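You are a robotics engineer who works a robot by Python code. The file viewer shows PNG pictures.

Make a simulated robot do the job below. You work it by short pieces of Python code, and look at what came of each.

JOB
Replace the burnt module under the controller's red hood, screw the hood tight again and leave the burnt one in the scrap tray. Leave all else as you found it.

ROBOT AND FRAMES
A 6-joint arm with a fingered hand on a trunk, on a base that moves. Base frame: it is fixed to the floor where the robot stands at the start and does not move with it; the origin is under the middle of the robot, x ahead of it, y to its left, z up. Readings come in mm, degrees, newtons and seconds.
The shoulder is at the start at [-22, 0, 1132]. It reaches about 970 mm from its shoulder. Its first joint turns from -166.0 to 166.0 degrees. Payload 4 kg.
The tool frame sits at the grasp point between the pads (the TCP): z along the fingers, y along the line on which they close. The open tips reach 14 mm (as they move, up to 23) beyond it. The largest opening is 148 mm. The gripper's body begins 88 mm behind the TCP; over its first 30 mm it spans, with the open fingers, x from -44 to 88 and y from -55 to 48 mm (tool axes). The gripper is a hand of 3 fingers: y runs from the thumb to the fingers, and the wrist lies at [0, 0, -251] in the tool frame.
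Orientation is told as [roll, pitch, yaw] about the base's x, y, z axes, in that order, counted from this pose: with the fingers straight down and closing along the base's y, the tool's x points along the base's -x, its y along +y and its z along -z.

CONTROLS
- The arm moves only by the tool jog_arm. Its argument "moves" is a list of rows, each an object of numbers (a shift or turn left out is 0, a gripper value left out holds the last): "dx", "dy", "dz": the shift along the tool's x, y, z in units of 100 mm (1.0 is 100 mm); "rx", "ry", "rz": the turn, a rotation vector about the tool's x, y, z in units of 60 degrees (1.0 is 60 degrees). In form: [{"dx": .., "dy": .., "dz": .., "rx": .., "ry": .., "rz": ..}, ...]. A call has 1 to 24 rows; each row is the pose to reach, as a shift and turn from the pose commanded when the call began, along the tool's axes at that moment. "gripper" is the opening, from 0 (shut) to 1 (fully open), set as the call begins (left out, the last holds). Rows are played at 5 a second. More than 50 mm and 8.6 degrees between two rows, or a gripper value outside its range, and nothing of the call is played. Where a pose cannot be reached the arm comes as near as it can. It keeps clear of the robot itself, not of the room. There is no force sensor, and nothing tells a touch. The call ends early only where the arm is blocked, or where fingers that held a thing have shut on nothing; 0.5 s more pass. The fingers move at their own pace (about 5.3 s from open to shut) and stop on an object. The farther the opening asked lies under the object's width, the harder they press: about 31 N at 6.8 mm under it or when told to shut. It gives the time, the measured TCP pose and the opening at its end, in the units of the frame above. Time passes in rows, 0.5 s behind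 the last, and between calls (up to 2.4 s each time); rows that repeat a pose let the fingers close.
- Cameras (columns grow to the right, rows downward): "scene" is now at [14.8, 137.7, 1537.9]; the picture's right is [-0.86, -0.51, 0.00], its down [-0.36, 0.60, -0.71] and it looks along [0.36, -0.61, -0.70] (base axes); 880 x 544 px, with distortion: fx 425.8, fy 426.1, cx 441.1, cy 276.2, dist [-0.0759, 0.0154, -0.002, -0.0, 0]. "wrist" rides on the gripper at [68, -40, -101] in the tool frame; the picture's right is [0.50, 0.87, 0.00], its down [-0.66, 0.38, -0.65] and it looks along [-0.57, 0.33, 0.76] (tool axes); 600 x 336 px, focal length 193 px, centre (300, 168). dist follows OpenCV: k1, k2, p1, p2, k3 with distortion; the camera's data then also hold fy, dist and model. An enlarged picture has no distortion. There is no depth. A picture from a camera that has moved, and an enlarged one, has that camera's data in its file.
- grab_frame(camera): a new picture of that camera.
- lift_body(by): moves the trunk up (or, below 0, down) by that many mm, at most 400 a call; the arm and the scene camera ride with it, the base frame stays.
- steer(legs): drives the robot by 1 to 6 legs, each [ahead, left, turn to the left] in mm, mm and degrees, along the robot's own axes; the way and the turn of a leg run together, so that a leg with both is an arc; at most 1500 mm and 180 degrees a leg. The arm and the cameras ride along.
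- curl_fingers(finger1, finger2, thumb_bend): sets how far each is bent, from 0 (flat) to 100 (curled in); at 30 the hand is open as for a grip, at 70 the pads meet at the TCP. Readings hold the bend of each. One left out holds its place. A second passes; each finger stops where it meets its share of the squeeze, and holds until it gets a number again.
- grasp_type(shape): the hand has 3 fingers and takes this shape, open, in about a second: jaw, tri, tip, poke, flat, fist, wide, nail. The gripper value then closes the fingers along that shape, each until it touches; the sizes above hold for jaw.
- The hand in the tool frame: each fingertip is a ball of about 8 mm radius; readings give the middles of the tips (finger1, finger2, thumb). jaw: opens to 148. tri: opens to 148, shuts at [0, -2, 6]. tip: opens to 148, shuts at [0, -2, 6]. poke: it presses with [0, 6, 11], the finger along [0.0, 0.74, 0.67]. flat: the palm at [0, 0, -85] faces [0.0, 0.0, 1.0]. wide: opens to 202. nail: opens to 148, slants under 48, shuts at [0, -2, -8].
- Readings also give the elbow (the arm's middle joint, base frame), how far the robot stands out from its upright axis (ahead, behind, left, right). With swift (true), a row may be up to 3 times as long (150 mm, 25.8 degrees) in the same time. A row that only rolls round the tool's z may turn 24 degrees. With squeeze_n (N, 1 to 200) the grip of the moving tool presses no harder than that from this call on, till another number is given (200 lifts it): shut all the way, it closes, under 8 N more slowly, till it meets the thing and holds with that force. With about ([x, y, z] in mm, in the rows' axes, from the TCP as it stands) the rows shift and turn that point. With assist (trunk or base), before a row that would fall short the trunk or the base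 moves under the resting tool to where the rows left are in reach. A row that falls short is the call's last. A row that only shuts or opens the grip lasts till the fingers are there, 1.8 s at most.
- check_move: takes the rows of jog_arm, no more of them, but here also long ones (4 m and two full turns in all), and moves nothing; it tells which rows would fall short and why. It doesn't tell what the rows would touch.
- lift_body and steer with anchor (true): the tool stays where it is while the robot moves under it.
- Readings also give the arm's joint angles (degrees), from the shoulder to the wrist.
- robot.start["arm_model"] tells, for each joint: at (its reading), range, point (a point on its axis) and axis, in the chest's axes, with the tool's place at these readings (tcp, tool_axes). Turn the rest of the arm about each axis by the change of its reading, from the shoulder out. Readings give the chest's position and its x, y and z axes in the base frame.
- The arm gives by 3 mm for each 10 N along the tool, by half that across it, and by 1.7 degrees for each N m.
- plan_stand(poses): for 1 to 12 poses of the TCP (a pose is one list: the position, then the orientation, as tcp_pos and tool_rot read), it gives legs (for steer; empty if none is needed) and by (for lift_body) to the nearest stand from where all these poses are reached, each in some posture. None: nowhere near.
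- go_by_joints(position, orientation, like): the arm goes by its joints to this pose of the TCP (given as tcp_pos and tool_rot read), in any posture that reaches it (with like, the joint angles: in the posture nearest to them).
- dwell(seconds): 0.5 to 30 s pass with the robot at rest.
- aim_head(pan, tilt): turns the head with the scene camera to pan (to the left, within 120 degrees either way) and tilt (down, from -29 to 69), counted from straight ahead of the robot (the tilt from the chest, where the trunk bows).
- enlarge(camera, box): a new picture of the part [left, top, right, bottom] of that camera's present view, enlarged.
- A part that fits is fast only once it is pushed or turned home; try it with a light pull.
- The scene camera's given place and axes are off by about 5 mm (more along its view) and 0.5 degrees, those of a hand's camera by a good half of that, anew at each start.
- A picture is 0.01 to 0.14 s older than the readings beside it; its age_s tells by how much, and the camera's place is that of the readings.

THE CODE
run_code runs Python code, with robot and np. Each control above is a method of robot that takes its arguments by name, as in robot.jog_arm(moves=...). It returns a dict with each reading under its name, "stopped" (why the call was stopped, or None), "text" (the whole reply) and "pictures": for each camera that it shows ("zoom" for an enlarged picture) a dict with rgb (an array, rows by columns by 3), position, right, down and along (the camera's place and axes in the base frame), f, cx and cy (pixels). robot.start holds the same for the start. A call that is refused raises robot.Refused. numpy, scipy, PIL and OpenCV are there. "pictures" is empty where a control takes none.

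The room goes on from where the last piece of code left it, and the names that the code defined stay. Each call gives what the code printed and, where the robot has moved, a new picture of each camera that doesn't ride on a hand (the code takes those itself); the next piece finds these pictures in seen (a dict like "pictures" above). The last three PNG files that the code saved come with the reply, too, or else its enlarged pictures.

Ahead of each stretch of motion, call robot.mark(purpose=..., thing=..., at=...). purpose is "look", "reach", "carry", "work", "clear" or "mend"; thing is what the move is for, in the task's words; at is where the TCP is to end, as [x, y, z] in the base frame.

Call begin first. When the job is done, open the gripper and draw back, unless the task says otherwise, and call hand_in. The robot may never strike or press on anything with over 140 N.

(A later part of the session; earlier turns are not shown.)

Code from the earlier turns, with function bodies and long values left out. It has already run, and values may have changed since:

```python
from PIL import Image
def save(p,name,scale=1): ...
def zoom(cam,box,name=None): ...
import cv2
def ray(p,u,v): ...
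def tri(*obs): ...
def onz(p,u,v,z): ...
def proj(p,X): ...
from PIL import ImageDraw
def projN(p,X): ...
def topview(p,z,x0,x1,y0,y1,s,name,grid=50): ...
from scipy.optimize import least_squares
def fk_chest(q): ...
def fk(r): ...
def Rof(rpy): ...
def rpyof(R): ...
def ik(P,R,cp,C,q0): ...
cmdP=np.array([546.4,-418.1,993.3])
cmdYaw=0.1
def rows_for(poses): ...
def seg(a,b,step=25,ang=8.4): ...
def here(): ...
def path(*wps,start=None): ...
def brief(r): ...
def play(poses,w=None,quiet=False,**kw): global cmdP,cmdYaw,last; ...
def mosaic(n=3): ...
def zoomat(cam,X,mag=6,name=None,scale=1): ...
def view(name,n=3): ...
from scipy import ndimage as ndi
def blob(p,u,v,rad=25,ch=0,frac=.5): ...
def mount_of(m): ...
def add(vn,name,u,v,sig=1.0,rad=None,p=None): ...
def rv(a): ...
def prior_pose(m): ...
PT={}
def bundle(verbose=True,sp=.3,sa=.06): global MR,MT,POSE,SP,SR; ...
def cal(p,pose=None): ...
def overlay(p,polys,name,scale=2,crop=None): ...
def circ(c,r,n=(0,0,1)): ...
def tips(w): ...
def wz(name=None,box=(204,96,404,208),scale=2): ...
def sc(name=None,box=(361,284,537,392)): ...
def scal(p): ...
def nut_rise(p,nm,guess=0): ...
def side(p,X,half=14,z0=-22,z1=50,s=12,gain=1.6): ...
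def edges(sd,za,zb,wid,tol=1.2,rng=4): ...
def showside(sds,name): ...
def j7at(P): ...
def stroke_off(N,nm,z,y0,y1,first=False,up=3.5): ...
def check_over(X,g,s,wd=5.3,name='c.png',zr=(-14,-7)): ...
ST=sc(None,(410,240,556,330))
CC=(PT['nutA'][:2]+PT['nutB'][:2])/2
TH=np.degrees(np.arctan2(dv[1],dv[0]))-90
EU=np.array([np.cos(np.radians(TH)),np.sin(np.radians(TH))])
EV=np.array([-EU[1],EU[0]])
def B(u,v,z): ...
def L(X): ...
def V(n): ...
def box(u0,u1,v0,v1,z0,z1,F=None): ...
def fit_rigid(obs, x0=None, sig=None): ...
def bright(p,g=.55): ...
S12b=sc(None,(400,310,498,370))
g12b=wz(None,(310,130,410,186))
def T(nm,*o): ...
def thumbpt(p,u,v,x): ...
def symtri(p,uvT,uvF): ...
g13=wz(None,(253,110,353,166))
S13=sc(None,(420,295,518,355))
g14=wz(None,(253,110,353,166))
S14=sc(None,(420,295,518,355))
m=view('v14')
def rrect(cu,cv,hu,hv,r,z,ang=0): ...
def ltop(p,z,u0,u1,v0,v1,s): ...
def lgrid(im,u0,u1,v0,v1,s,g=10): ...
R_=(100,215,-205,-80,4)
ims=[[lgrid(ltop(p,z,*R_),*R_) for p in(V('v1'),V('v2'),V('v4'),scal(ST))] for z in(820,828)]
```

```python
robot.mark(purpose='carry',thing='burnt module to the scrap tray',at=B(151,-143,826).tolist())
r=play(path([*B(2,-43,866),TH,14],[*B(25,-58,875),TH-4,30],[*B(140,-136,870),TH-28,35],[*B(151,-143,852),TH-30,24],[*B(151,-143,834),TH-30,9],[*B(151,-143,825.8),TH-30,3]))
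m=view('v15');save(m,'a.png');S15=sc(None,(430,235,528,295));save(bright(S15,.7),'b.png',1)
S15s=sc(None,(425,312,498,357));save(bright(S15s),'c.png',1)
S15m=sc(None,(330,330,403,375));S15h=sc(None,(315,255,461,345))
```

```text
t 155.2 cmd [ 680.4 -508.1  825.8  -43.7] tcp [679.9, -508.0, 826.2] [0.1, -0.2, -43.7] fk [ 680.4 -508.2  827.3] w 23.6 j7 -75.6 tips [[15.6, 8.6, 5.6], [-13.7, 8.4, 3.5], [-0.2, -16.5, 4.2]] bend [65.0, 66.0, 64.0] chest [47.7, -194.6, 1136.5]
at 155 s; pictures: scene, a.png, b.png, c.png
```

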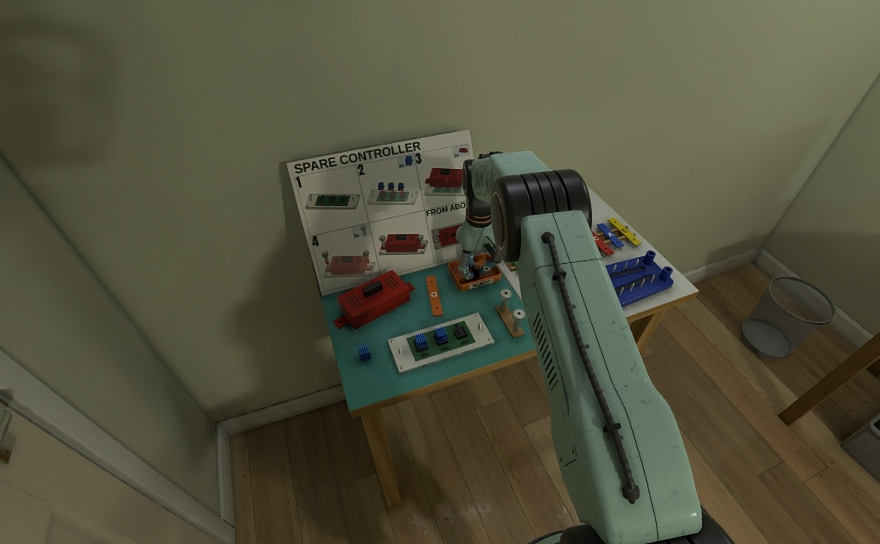

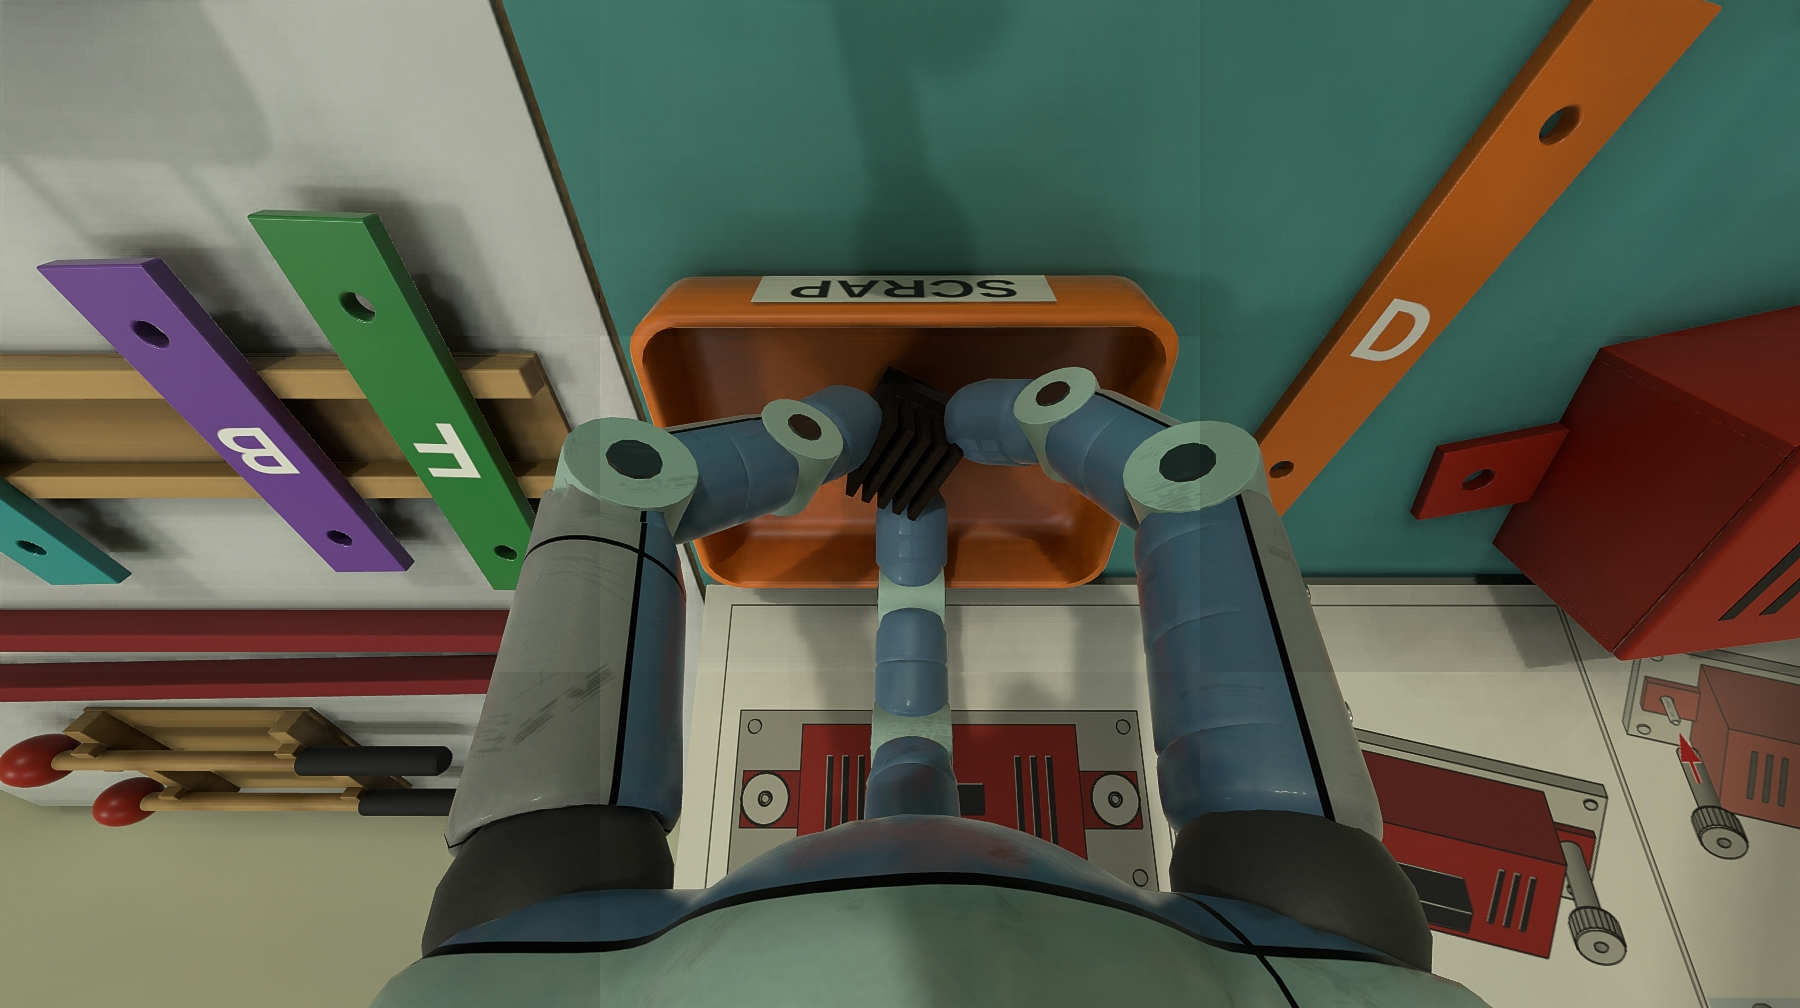

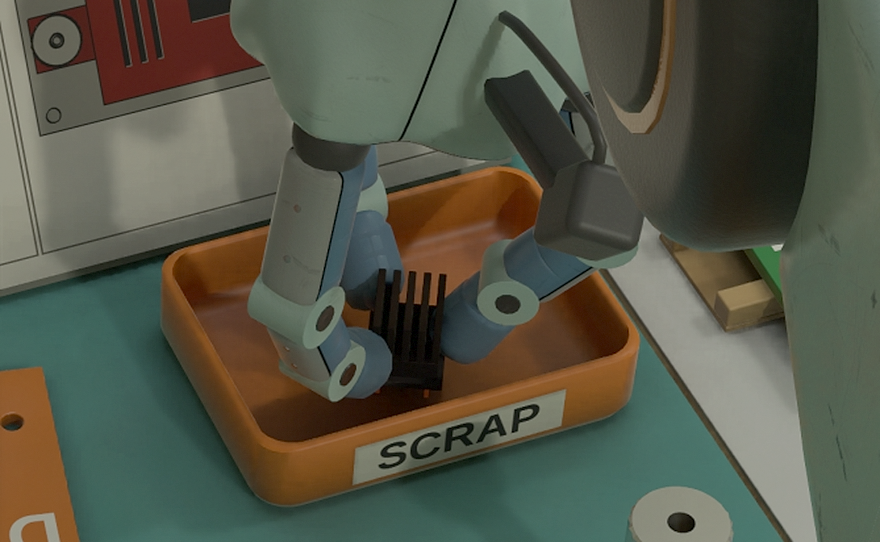

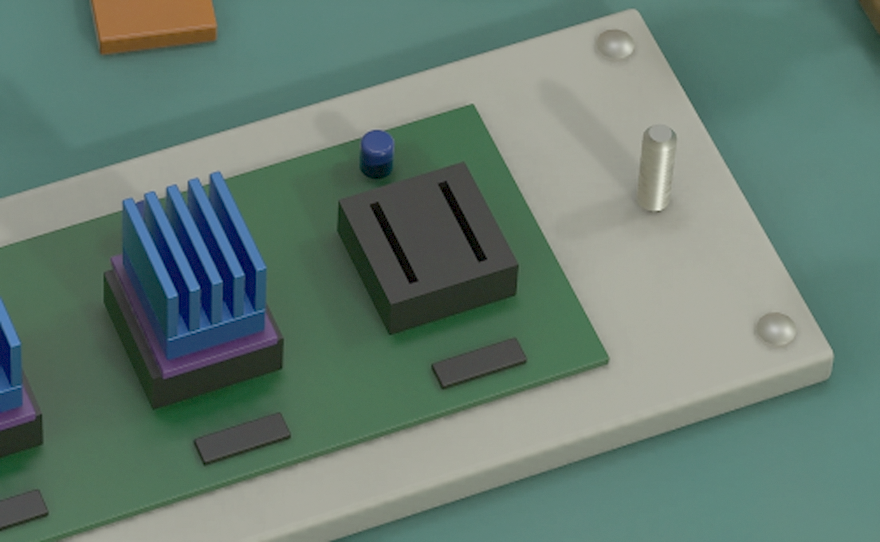

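```python
robot.mark(purpose='clear',thing='burnt module in the scrap tray',at=B(151,-143,862).tolist())
r=play([here()]+path([*B(151,-143,860),TH-30,12]),w=34)
robot.mark(purpose='reach',thing='spare module',at=B(21.8,159.1,824).tolist())
r=play(path([*B(135,-120,882),TH-26,40],[*B(35,135,882),TH-3,42],[*B(21.8,159.1,866),TH,35],[*B(21.8,159.1,850),TH,10]))
m=view('v16');save(m,'a.png');g16=wz(None,(253,100,353,156));save(bright(g16),'b.png',2)
S16=sc(None,(330,330,403,375));save(bright(S15m),'c.png',1)
```

```text
t 157.1 cmd [ 680.4 -508.1  860.   -43.7] tcp [680.0, -507.8, 860.4] [0.1, -0.2, -43.7] fk [ 679.9 -508.5  860.8] w 32.5 j7 -75.6 tips [[20.7, 12.8, 4.7], [-20.9, 12.5, 5.8], [-0.5, -25.9, 5.9]] bend [61.0, 61.0, 61.0] chest [47.7, -194.6, 1136.5]  
t 159.7 cmd [ 626.2 -184.1  850.   -13.7] tcp [626.2, -183.7, 850.4] [-0.2, 0.2, -13.6] fk [ 626.6 -184.   850.2] w 32.5 j7 -74.9 tips [[20.7, 12.8, 4.7], [-20.9, 12.5, 5.8], [-0.5, -25.9, 5.9]] bend [61.0, 61.0, 61.0] chest [47.9, -194.5, 1136.5]
at 160 s; pictures: scene, a.png, b.png, c.png
```

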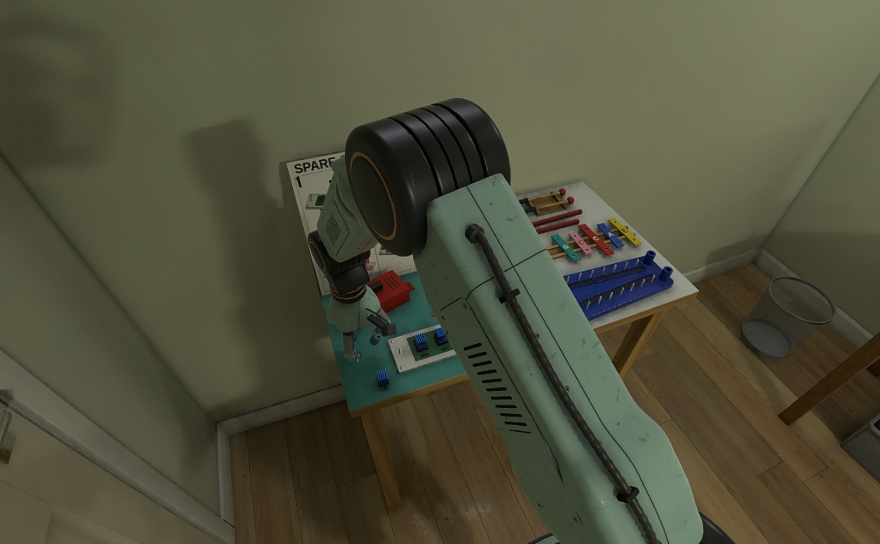

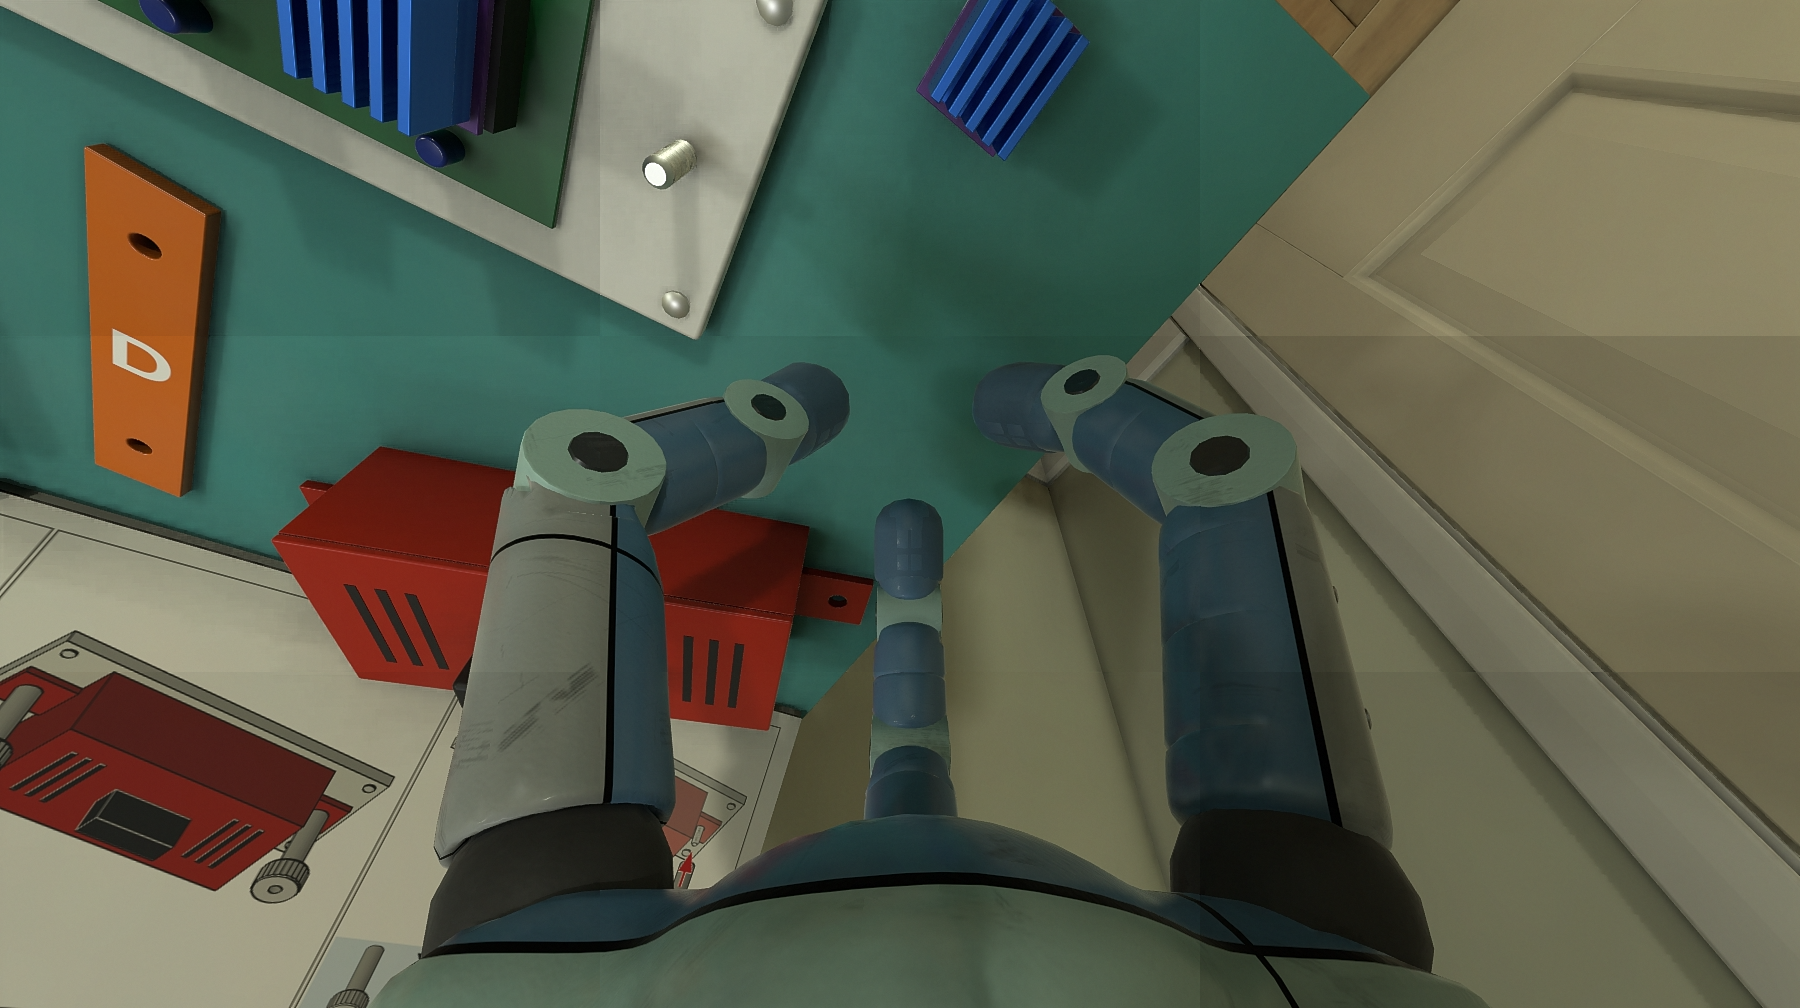

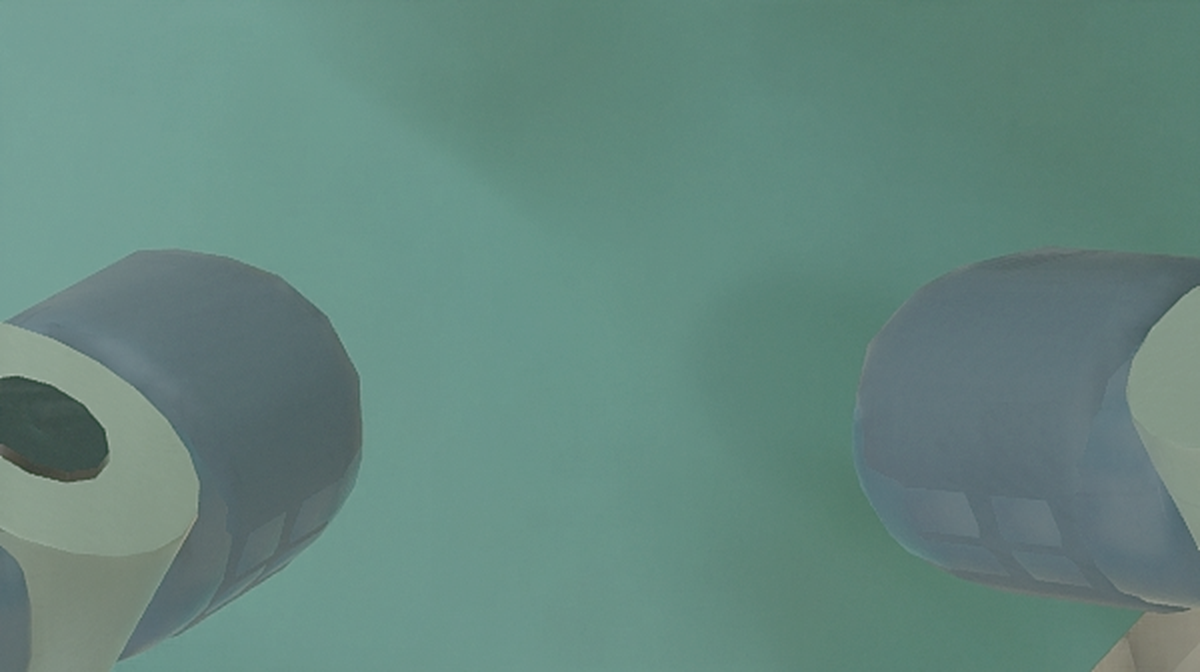

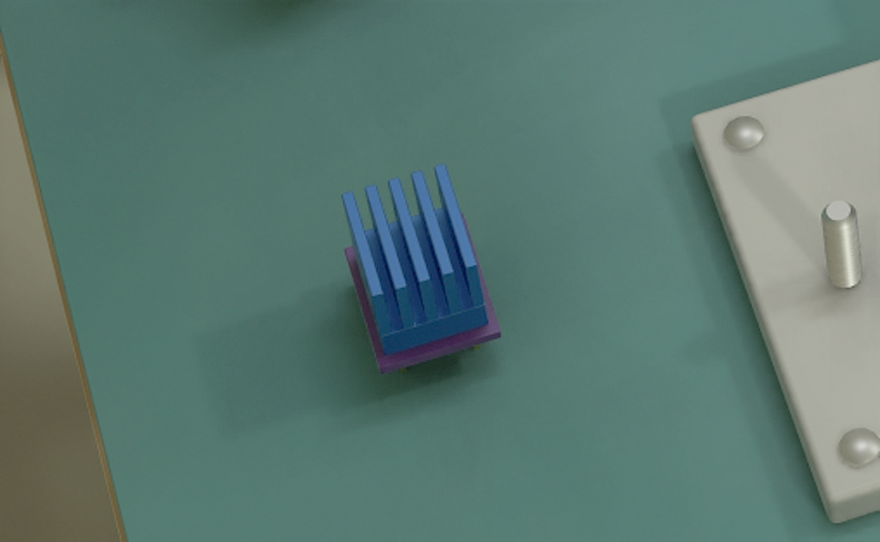

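```python
S16=sc(None,(350,350,423,395));save(bright(S16),'a.png',1)
g16=wz(None,(280,0,380,56));save(bright(g16),'b.png',2)
S16w=sc('c.png',(300,255,530,410))
for name,u,v,rad in [('D1',144,246,26),('D2',139,446,22)]: add('v16',name,u,v,1,rad)
for name,u,v in [('riv+-',676,304),('studA',655,174),('pcbFL',552,227)]: add('v16',name,u,v,1.0)
add('S','pcbFL',85/1.5,381/1.5,1,p=S12b);add('v12','pcbFL',355,284,1.5,p=g12b)
bundle(False);print(POSE['v16'][0]-cmdP,L(PT['pcbFL']),L(PT['studA']))
```

```text
mount [-0.69 -2.31 -0.46 -0.14 -0.15 -0.05] [0.24 0.26 2.72 0.06 0.07 0.07] scene [ 1.9  -1.88 -2.79  0.22  0.12 -0.53] rms 0.5484170963023614
res ('v2', 'woodNL') [-0.57  2.91]
res ('S', 'hood++') [-0.81  3.15]
[ 0.1 -0.   0.3] [ 29.7  65.7 806.7] [  0.2  87.8 823.7]
at 160 s; pictures: a.png, b.png, c.png
```

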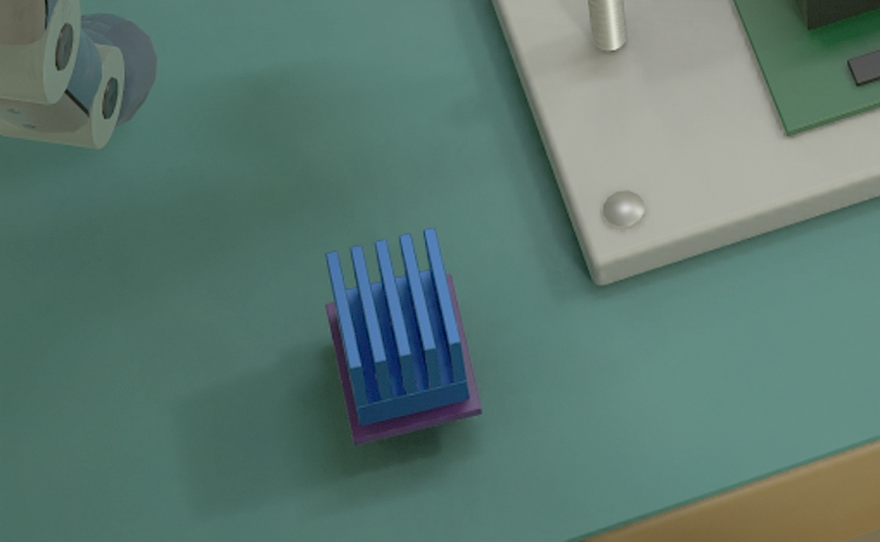

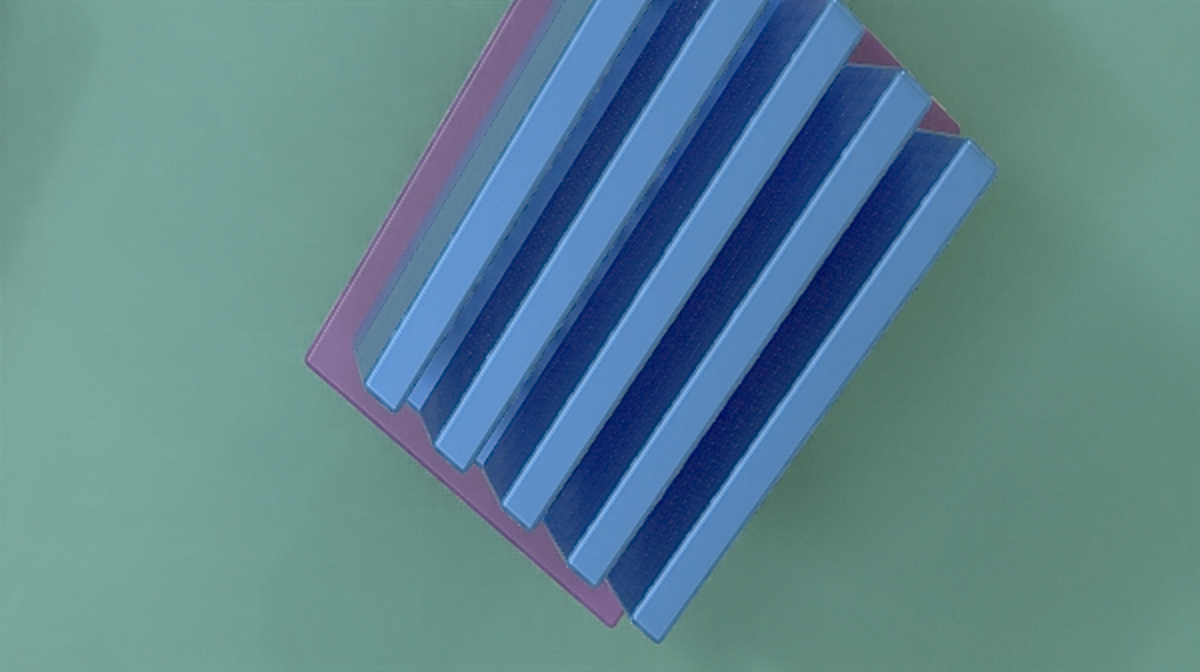

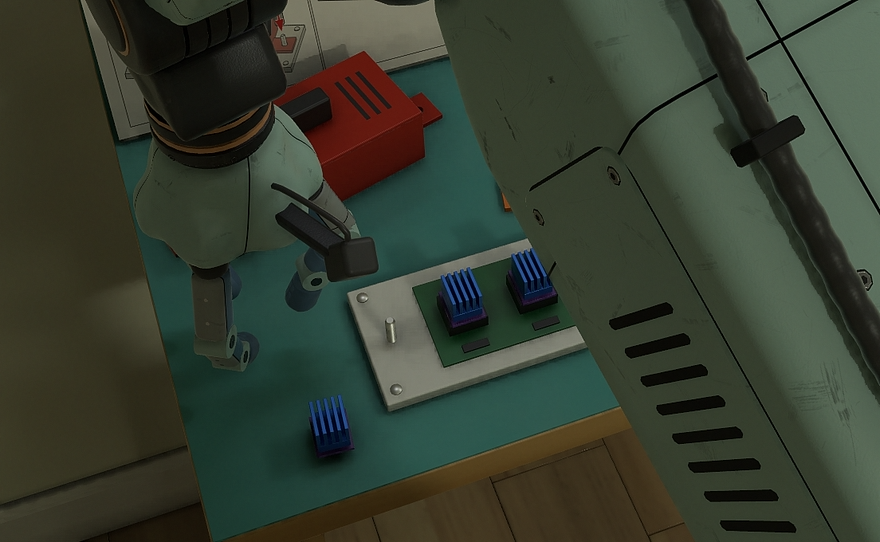

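```python
a=cal(g16,POSE['v16']);s=scal(S16)
T('FR',(a,363/2,390/2),(s,434,228));T('FL',(a,659/2,646/2),(s,325,254));T('NL',(a,998/2,170/2),(s,350,368))
MM={'tNR':[-11,-9,0],'tNL':[-11,9,0],'tFR':[11,-9,0],'tFL':[11,9,0],'pNR':[-12.5,-10.5,-18],'pNL':[-12.5,10.5,-18],'pFR':[12.5,-10.5,-18],'pFL':[12.5,10.5,-18]}
def fit_mod(obs,x0,sig=(99,99,99,20,20,20)):
    x0=np.array(x0,float)
    def f(x): return np.r_[np.concatenate([proj(p,B(*(rv(x[3:])@np.array(MM[k] if isinstance(k,str) else k,float)+x[:3])))-[u,v] for p,k,u,v in obs]),(x-x0)/np.array(sig)]
    s=least_squares(f,x0)
    with np.printoptions(precision=2): print('pose',s.x,'sd',np.sqrt(np.diag(np.linalg.inv(s.jac.T@s.jac))));
    print('res',s.fun[:-6]);return s.x
T('pFR',(a,304/2,360/2),(s,451,275));T('pFL',(a,613/2,630/2),(s,326,305));T('pNL',(a,962/2,127/2),(s,354,440))
xs=fit_mod([(a,'tFR',181.5,195),(a,'tFL',329.5,323),(a,'tNL',499,85),(s,'tFR',434,228),(s,'tFL',325,254),(s,'tNL',350,368),(s,'tNR',460,342)],[-45,135,824,0,0,0],(99,99,99,.1,.1,20))
```

```text
FR [-37.56 128.01 823.07] [0.3, 0.3]
FL [-36.14 145.87 823.37] [0.3, 0.3]
NL [-58.04 147.57 823.87] [0.4, 0.4]
pFR [-35.86 126.22 805.02] [0.3, 0.3]
pFL [-34.08 147.15 805.31] [0.4, 0.4]
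pNL [-60.04 149.26 805.7 ] [0.4, 0.4]
pose [-47.74 137.94 823.45   0.02   0.02  -4.64] sd [0.04 0.05 0.15 0.1  0.1  0.17]
res [-1.7 -1.4 -0.7 -1.3 -1.5 -1.8 -2.6 -1.4 -3.  -0.9 -3.5  1.1 -2.2 -0.4]
at 160 s; pictures: none, as the robot has not moved
```

```python
YS=TH+xs[5];gp=xs[:3]+rv([0,0,xs[5]])@[0,3.1,0];gp[0]+=.2;gp[1]-=.1
robot.mark(purpose='reach',thing='spare module',at=B(gp[0],gp[1],823.3).tolist())
r=play(path([*B(gp[0]+6,gp[1]+1.6,851),YS,24],[*B(gp[0],gp[1],844),YS,10]))
g=wz(None,(253,105,353,161));q=cal(g)
F=lambda u,v,z:B(*(rv(xs[3:])@np.array([u,v,z],float)+xs[:3]))
overlay(bright(q),box(-11,11,-9,9,-18,0,F),'a.png',2)
```

```text
t 160.9 cmd [ 554.8 -185.4  844.   -18.3] tcp [555.3, -186.4, 845.5] [0.1, 0.1, -18.1] fk [ 554.  -185.9  844.7] w 32.5 j7 -70.7 tips [[20.7, 12.8, 4.7], [-20.9, 12.5, 5.8], [-0.5, -25.9, 5.9]] bend [61.0, 61.0, 61.0] chest [48.0, -194.6, 1136.5]
at 161 s; pictures: scene, a.png
```

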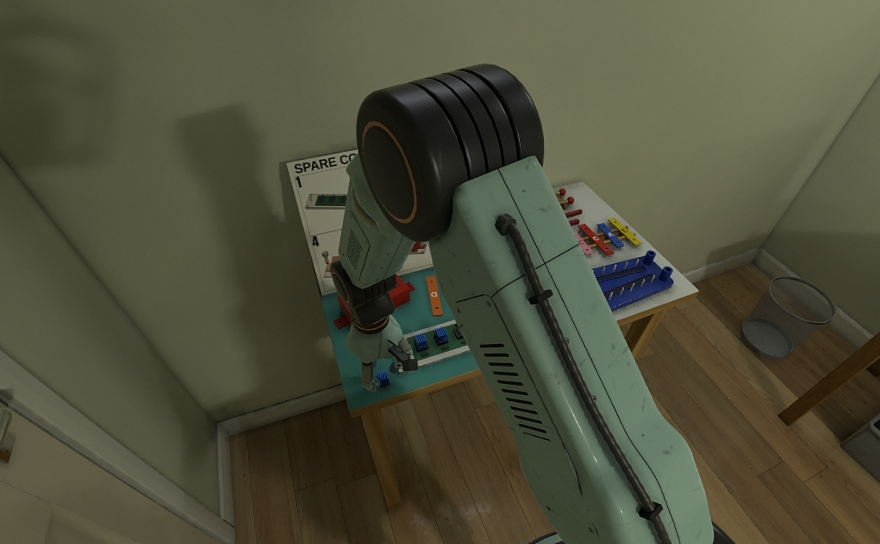

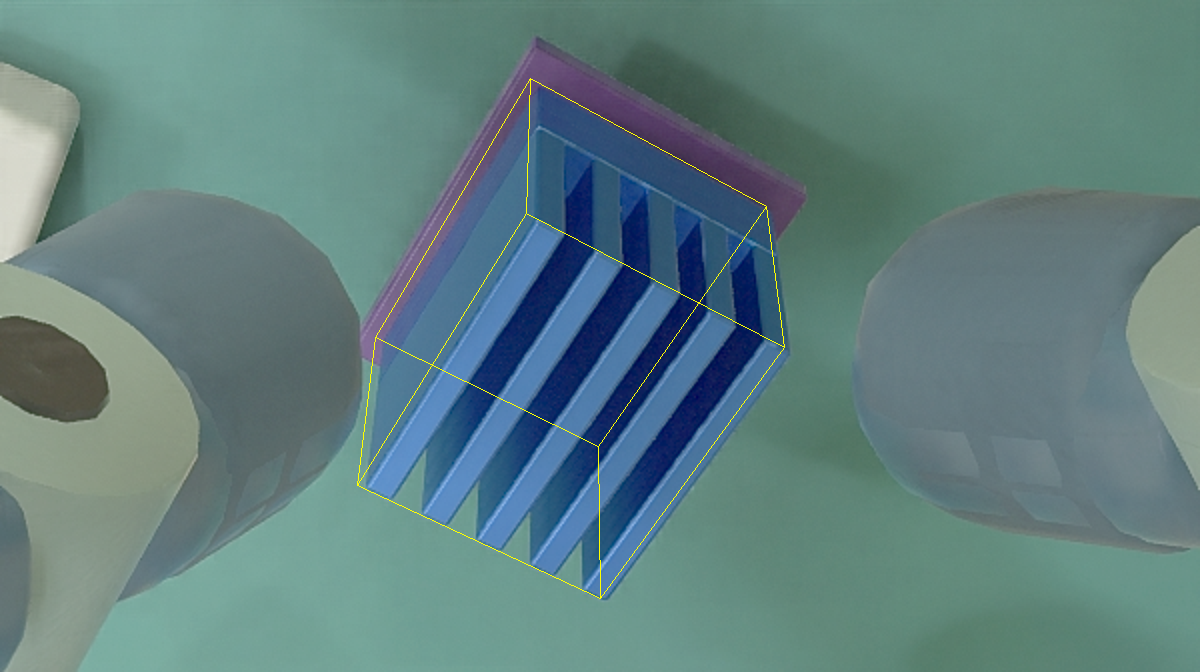

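```python
gp[1]+=.3;gp[0]-=.15
r=play(path([*B(gp[0],gp[1],823.2),YS,6]))
g17a=wz(None,(253,118,353,174))
r=play([here()],w=13)
g17=wz(None,(253,118,353,174));save(bright(g17a),'a.png',2);save(bright(g17),'b.png',2)
S17=sc(None,(350,350,423,395));save(bright(S17),'c.png',1)
```

```text
t 162.1 cmd [ 554.7 -185.1  823.2  -18.3] tcp [553.7, -184.7, 823.9] [0.2, 0.1, -18.2] fk [ 555.  -184.9  823.9] w 32.5 j7 -70.6 tips [[20.7, 12.8, 4.7], [-20.9, 12.5, 5.8], [-0.5, -25.9, 5.9]] bend [61.0, 61.0, 61.0] chest [47.7, -194.6, 1136.5]  
t 163.4 cmd [ 554.7 -185.1  823.2  -18.3] tcp [553.6, -184.8, 823.5] [0.2, 0.1, -18.2] fk [ 554.9 -184.9  823.8] w 20.8 j7 -70.6 tips [[13.0, 9.3, 4.6], [-14.8, 8.8, 4.9], [-0.6, -17.2, 5.3]] bend [66.0, 65.0, 64.0] chest [47.7, -194.6, 1136.5]
at 163 s; pictures: scene, a.png, b.png, c.png
```

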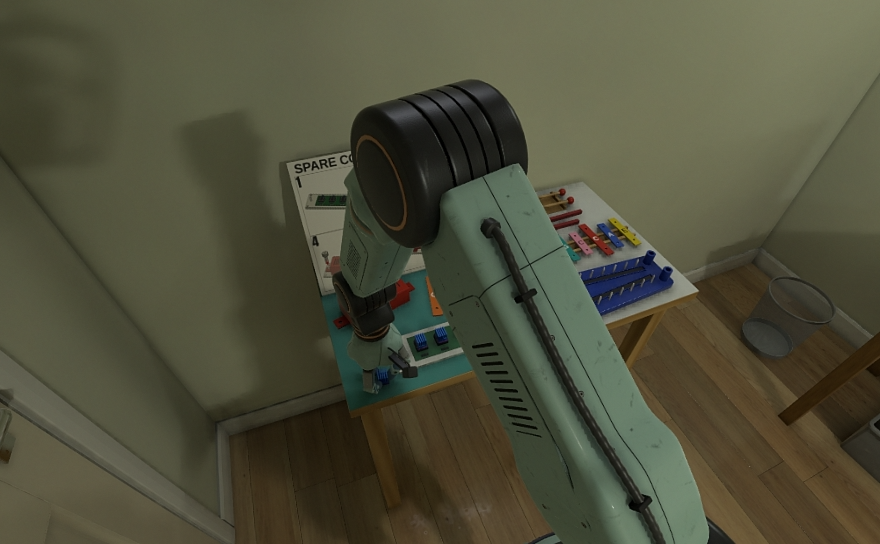

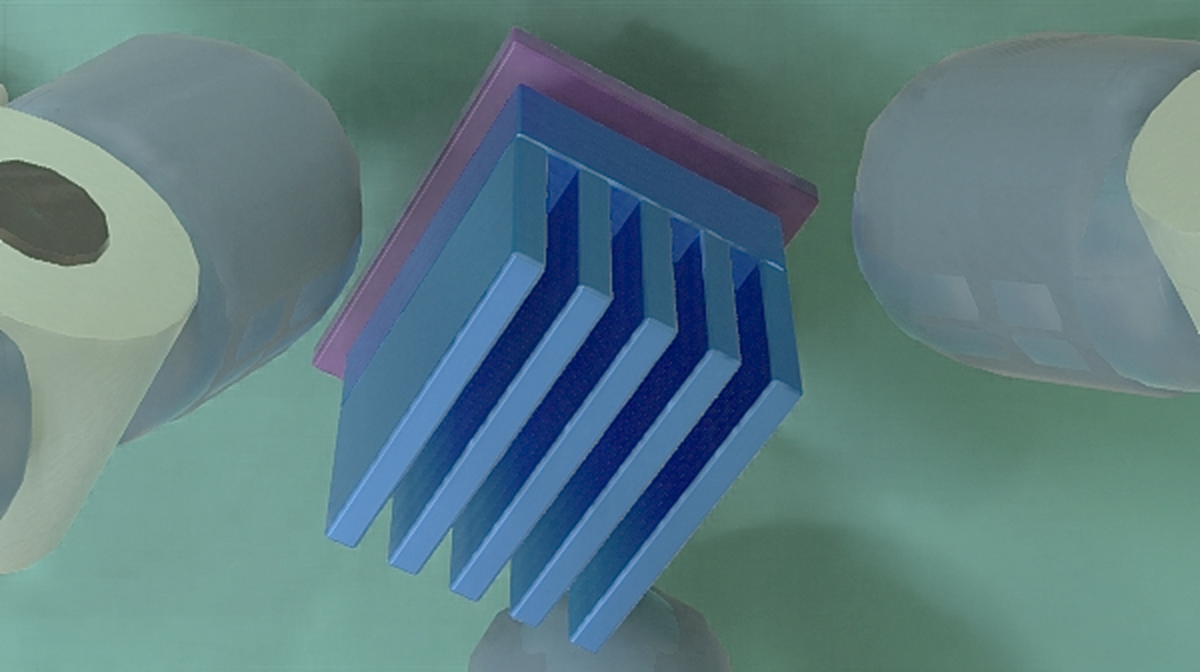

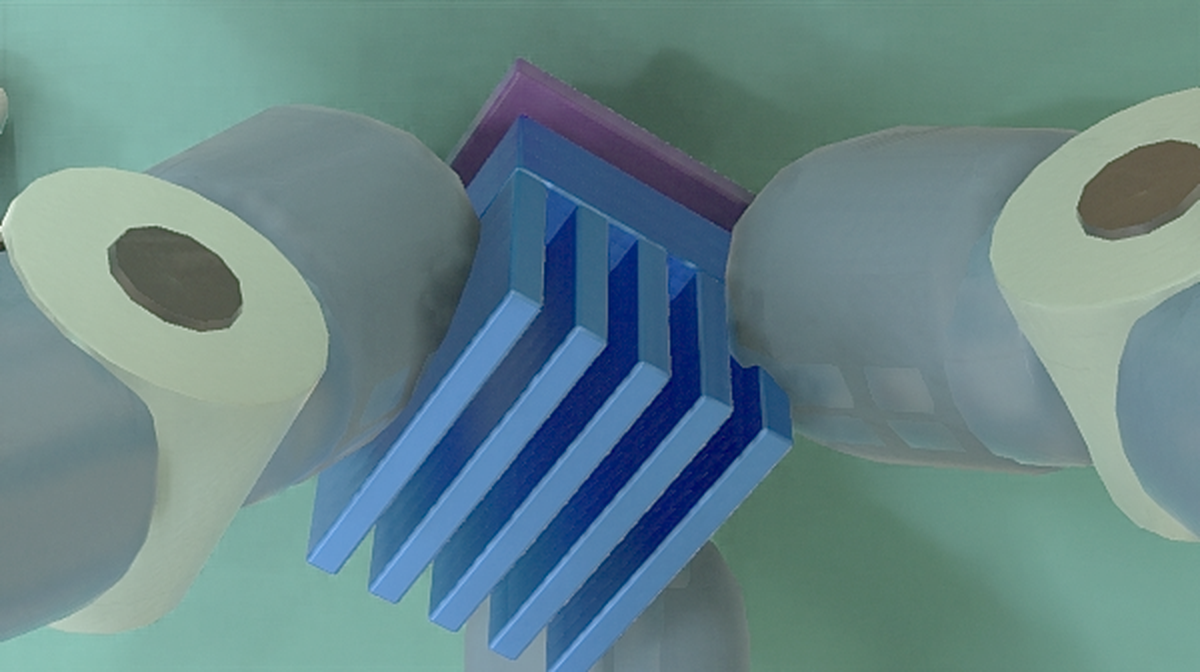

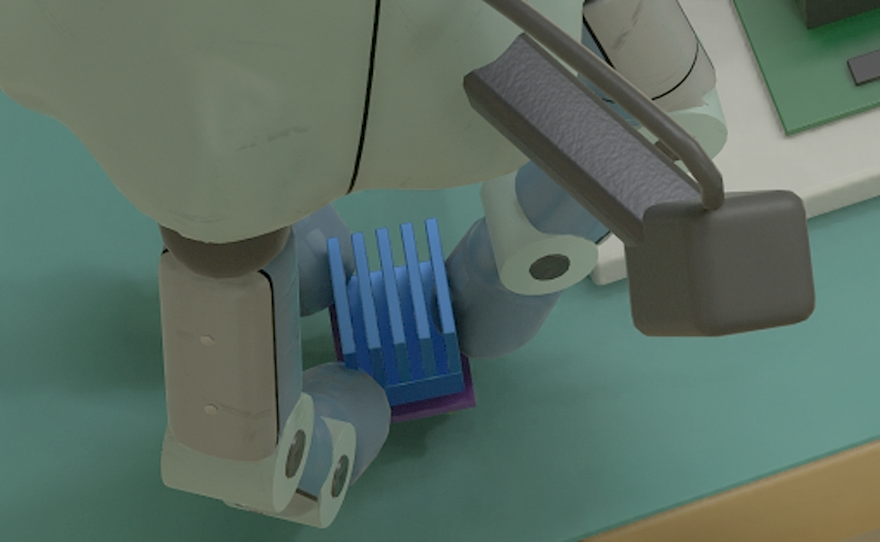

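```python
DIM=np.array([11,9,2,13,18,13,10.5,1.6])  # half len, half wid, fin thick, fin height, sink height, pcb half len, pcb half wid, pcb thick
def mod_boxes(D):
    hl,hw,t,fh,sh,pl,pw,pt=D;bs=[]
    for i in range(5):
        v0=-hw+i*(2*hw-t)/4;bs.append((-hl,hl,v0,v0+t,-fh,0))
    bs+= [(-hl,hl,-hw,hw,-sh,-fh),(-pl,pl,-pw,pw,-sh-pt,-sh)];return bs
def mod_edges(D):
    bs=mod_boxes(D);E=[]
    for i,(a,b,c,d,e,f) in enumerate(bs):
        cs=[(a,c),(b,c),(b,d),(a,d)]
        for j in range(4):
            p,q=cs[j],cs[(j+1)%4]
            if i<5: E+=[([*p,f],[*q,f]),([*p,e],[*p,f])]
            if i==5: E+=[([*p,e],[*q,e]),([*p,e],[*p,f])]
            if i==6: E+=[([*p,e],[*q,e]),([*p,f],[*q,f],'sil')]
    return E
def samples(E,ns=None,step=.7):
    P=[];D=[];N=[];K=[]
    for i,e in enumerate(E):
        a,b=np.array(e[0],float),np.array(e[1],float);l=np.linalg.norm(b-a);n=ns[i] if ns else max(1,int((l-1.2)/step)+1);N.append(n)
        for t in (np.linspace(.6/l,1-.6/l,n) if n>1 else [.5]): P.append(a+t*(b-a));D.append((b-a)/l);K.append(len(e)>2)
    return np.array(P),np.array(D),N,np.array(K)
def hidden(P,c,bs,eps=.05):
    h=np.zeros(len(P),bool);d=c-P;d[np.abs(d)<1e-9]=1e-9
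    for b in bs:
        lo=np.array(b[::2])+eps;hi=np.array(b[1::2])-eps;t0=(lo-P)/d;t1=(hi-P)/d
        tn=np.minimum(t0,t1).max(1);tf=np.maximum(t0,t1).min(1);h|=(tf>np.maximum(tn,0))
    return h
RB=np.array([[*EU,0],[*EV,0],[0,0,1.]]).T;OB=np.r_[CC,0]
def toW(x,P): return (P@rv(x[3:6]).T+x[:3])@RB.T+OB
def match(p,x,P,D,K,bs,mask,rad):
    c=rv(x[3:6]).T@(RB.T@(p['position']-OB)-x[:3]);ok=~hidden(P,c,bs)
    ok&=~K|hidden(P-[0,0,.8],c,bs)
    u,v=projN(p,toW(x,P));u2,v2=projN(p,toW(x,P+.1*D));t=np.c_[u2-u,v2-v];t/=np.linalg.norm(t,axis=1)[:,None];n=np.c_[-t[:,1],t[:,0]]
    H,W_=p['rgb'].shape[:2];ok&=(u>rad+2)&(u<W_-rad-2)&(v>rad+2)&(v<H-rad-2)
    if mask is not None:
        M=np.zeros((H,W_),'u1')
        for pl in mask: cv2.fillPoly(M,[np.array(pl,'i4')],1)
        ok&=M[np.clip(v.astype(int),0,H-1),np.clip(u.astype(int),0,W_-1)]==0
    im=cv2.GaussianBlur((255*(p['rgb']/255.)**.7).astype('f4'),(0,0),.8);o=np.arange(-rad-.25,rad+.3,.25)
    pr=sum(cv2.remap(im,(u[:,None]+o*n[:,:1]+k*t[:,:1]-.5).astype('f4'),(v[:,None]+o*n[:,1:]+k*t[:,1:]-.5).astype('f4'),cv2.INTER_CUBIC) for k in(-1,0,1))/3
    g=ndi.gaussian_filter1d(np.linalg.norm(pr[:,2:]-pr[:,:-2],axis=2)*2,2,axis=1);j=g.argmax(1);gm=g.max(1);off=o[1:-1][j]
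    ok&=(j>0)&(j<g.shape[1]-1)&(gm>3)
    return ok,np.c_[u,v]+off[:,None]*n,n,np.clip(gm/12,0,1)
def edgefit(pics,x0,sig=(9,9,9,9,9,9),dims=False,rads=(6,4,3,2.5),model=None,D0=None,quiet=False):
    fb,fe=model or (mod_boxes,mod_edges);D0=DIM if D0 is None else D0
    x0=np.r_[x0,D0];x=x0.copy();sg=np.r_[sig,[.5 if dims else 1e-3]*len(D0)];ns=samples(fe(D0))[2];nv=len(x) if dims else 6
    for rad in rads:
        P,D,_,K=samples(fe(x[6:]),ns);ms=[match(p,x,P,D,K,fb(x[6:]),mk,rad) for p,mk in pics]
        def f(y):
            y=np.r_[y,x0[nv:]];Q=toW(y,samples(fe(y[6:]),ns)[0] if dims else P);out=[]
            for (p,_),(ok,m,n,w) in zip(pics,ms):
                u,v=projN(p,Q[ok]);out.append(((np.c_[u,v]-m[ok])*n[ok]).sum(1)*w[ok])
            r=np.concatenate(out);r=np.sign(r)*np.sqrt(np.log1p(r*r))
            return np.r_[r*.5,((y-x0)/sg)[:nv]]
        s=least_squares(f,x[:nv],diff_step=None,x_scale=1.0);x[:nv]=s.x
    if not quiet:
        with np.printoptions(precision=2): print('pose',x[:6],'sd',np.sqrt(np.diag(np.linalg.inv(s.jac.T@s.jac)))[:6],'rms',round(2*np.sqrt(np.mean(s.fun**2)),2),[int(m[0].sum()) for m in ms],x[6:] if dims else '')
    edgefit.ms=ms;return x if dims else x[:6]
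def showfit(p,x,name,scale=2,model=None,D0=None,crop=None):
    fb,fe=model or (mod_boxes,mod_edges);D0=DIM if D0 is None else D0
    P,D,_,K=samples(fe(D0),step=.5);c=rv(x[3:6]).T@(RB.T@(p['position']-OB)-x[:3]);P=P[~hidden(P,c,fb(D0))];u,v=projN(p,toW(x,P))
    im=Image.fromarray(bright(p)['rgb']);im=im.resize((int(im.width*scale),int(im.height*scale)),Image.BICUBIC);d=ImageDraw.Draw(im)
    for a,b in zip(u*scale,v*scale): d.ellipse([a-1,b-1,a,b],fill=(255,255,0))
    if crop: im=im.crop([int(c_*scale) for c_ in crop])
    im.save(name)
pose17=(cmdP+[0,0,.5],Rof([0.1,0.05,cmdYaw+.05]))
a0=cal(g17a,pose17);a1=cal(g17,pose17)
x=fit_mod([(a0,'tNR',256.5,125.5),(a0,'tNL',401,197),(a0,'tFR',162,268),(a0,'tFL',298,327.5)],xs,(99,99,.01,.01,.01,20))
y=edgefit([(a0,None)],x,(9,9,.3,.05,.05,9),dims=True)
y2=edgefit([(scal(S16),None)],xs,(9,9,.3,.05,.05,9),dims=True)
x_pre=edgefit([(a0,None)],x)
x_pre2=edgefit([(a0,None),(scal(S16),None)],x)
showfit(a0,x_pre2,'a.png');showfit(scal(S16),x_pre2,'b.png',3,crop=(280,200,520,470))
```

```text
pose [-47.39 137.97 823.45   0.02   0.02  -4.82] sd [0.07 0.06 0.01 0.01 0.01 0.24]
res [-0.1  0.5  0.2  0.1  0.1  0.1 -0.2 -0.9]
pose [-47.39 138.02 823.44   0.03   0.02  -4.8 ] sd [0.21 0.1  0.3  0.05 0.05 0.1 ] rms 0.39 [661] [10.98  9.02  1.98 13.   18.07 13.14 10.05  1.76]
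pose [-48.02 137.42 823.45   0.     0.02  -5.18] sd [0.2  0.03 0.3  0.05 0.05 0.11] rms 0.51 [720] [10.86  8.87  1.71 13.   17.97 13.04 10.48  1.72]
pose [-47.56 137.92 823.72  -0.02   0.24  -4.65] sd [0.1  0.05 0.15 0.12 0.22 0.09] rms 0.44 [650] 
pose [-48.18 137.59 824.69  -0.12   0.19  -4.62] sd [0.05 0.02 0.06 0.12 0.22 0.09] rms 0.66 [643, 558]
at 163 s; pictures: a.png, b.png
```

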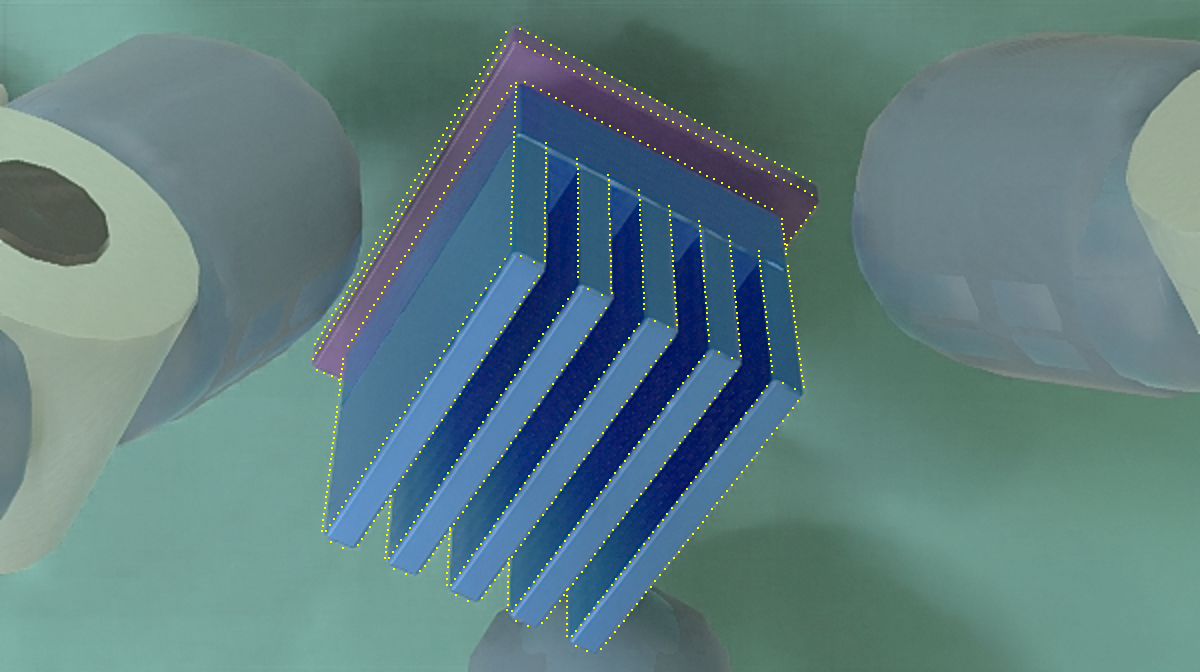

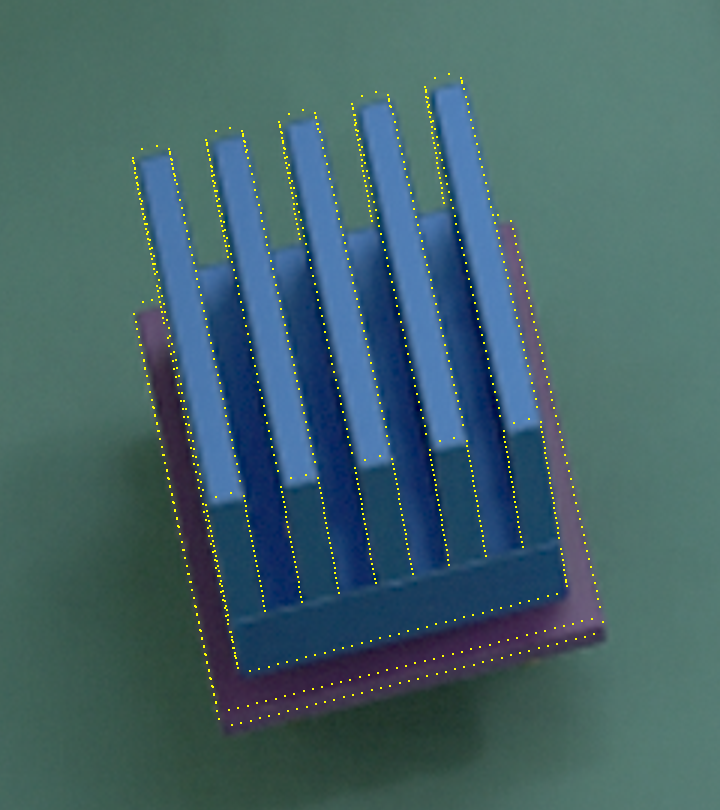

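```python
maskW=[[(0,40),(150,45),(235,75),(246,110),(232,170),(205,215),(150,250),(0,336)],[(600,30),(440,55),(372,90),(358,130),(360,182),(384,192),(400,220),(600,290)]]
x=fit_mod([(a1,'tNR',255,144),(a1,'tNL',397,221),(a1,'tFR',152.5,280),(a1,[-13,-10.5,-18],259,36)],x_pre,(9,9,9,2,2,20))
x_in=edgefit([(a1,maskW)],x)
maskS=[[(200,300),(330,300),(330,360),(370,365),(395,395),(395,450),(200,450)],[(432,285),(445,270),(445,200),(600,200),(600,365),(455,365),(432,330)],[(280,190),(352,190),(352,235),(326,235),(326,320),(280,320)]]
x_s0=edgefit([(scal(S16),None)],y2[:6],(9,9,.01,9,9,9))
x_s1=edgefit([(scal(S17),maskS)],x_in+x_s0-x_pre,(9,9,.01,9,9,9))
print(x_in-x_pre,x_s1-x_s0)
showfit(a1,x_in,'a.png');showfit(scal(S17),x_s1,'b.png',3,crop=(280,200,520,470))
```

```text
pose [-46.21 137.7  825.43   0.74   0.74  -7.43] sd [0.29 0.14 0.45 0.51 0.48 0.4 ]
res [ 0.1 -0.1 -0.1  0.1  0.1  0.1 -0.1 -0.1]
pose [-46.23 137.7  825.64   0.44   1.2   -7.23] sd [0.12 0.06 0.18 0.2  0.26 0.11] rms 0.44 [519] 
pose [-47.95 137.33 823.45  -0.05   0.3   -5.75] sd [0.08 0.02 0.01 0.14 0.44 0.11] rms 0.58 [680] 
pose [-46.84 137.38 825.36   0.25   1.19  -7.23] sd [0.09 0.03 0.01 0.21 0.52 0.14] rms 0.67 [531] 
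[ 1.3 -0.2  1.9  0.5  1.  -2.6] [ 1.1  0.1  1.9  0.3  0.9 -1.5]
at 163 s; pictures: a.png, b.png
```

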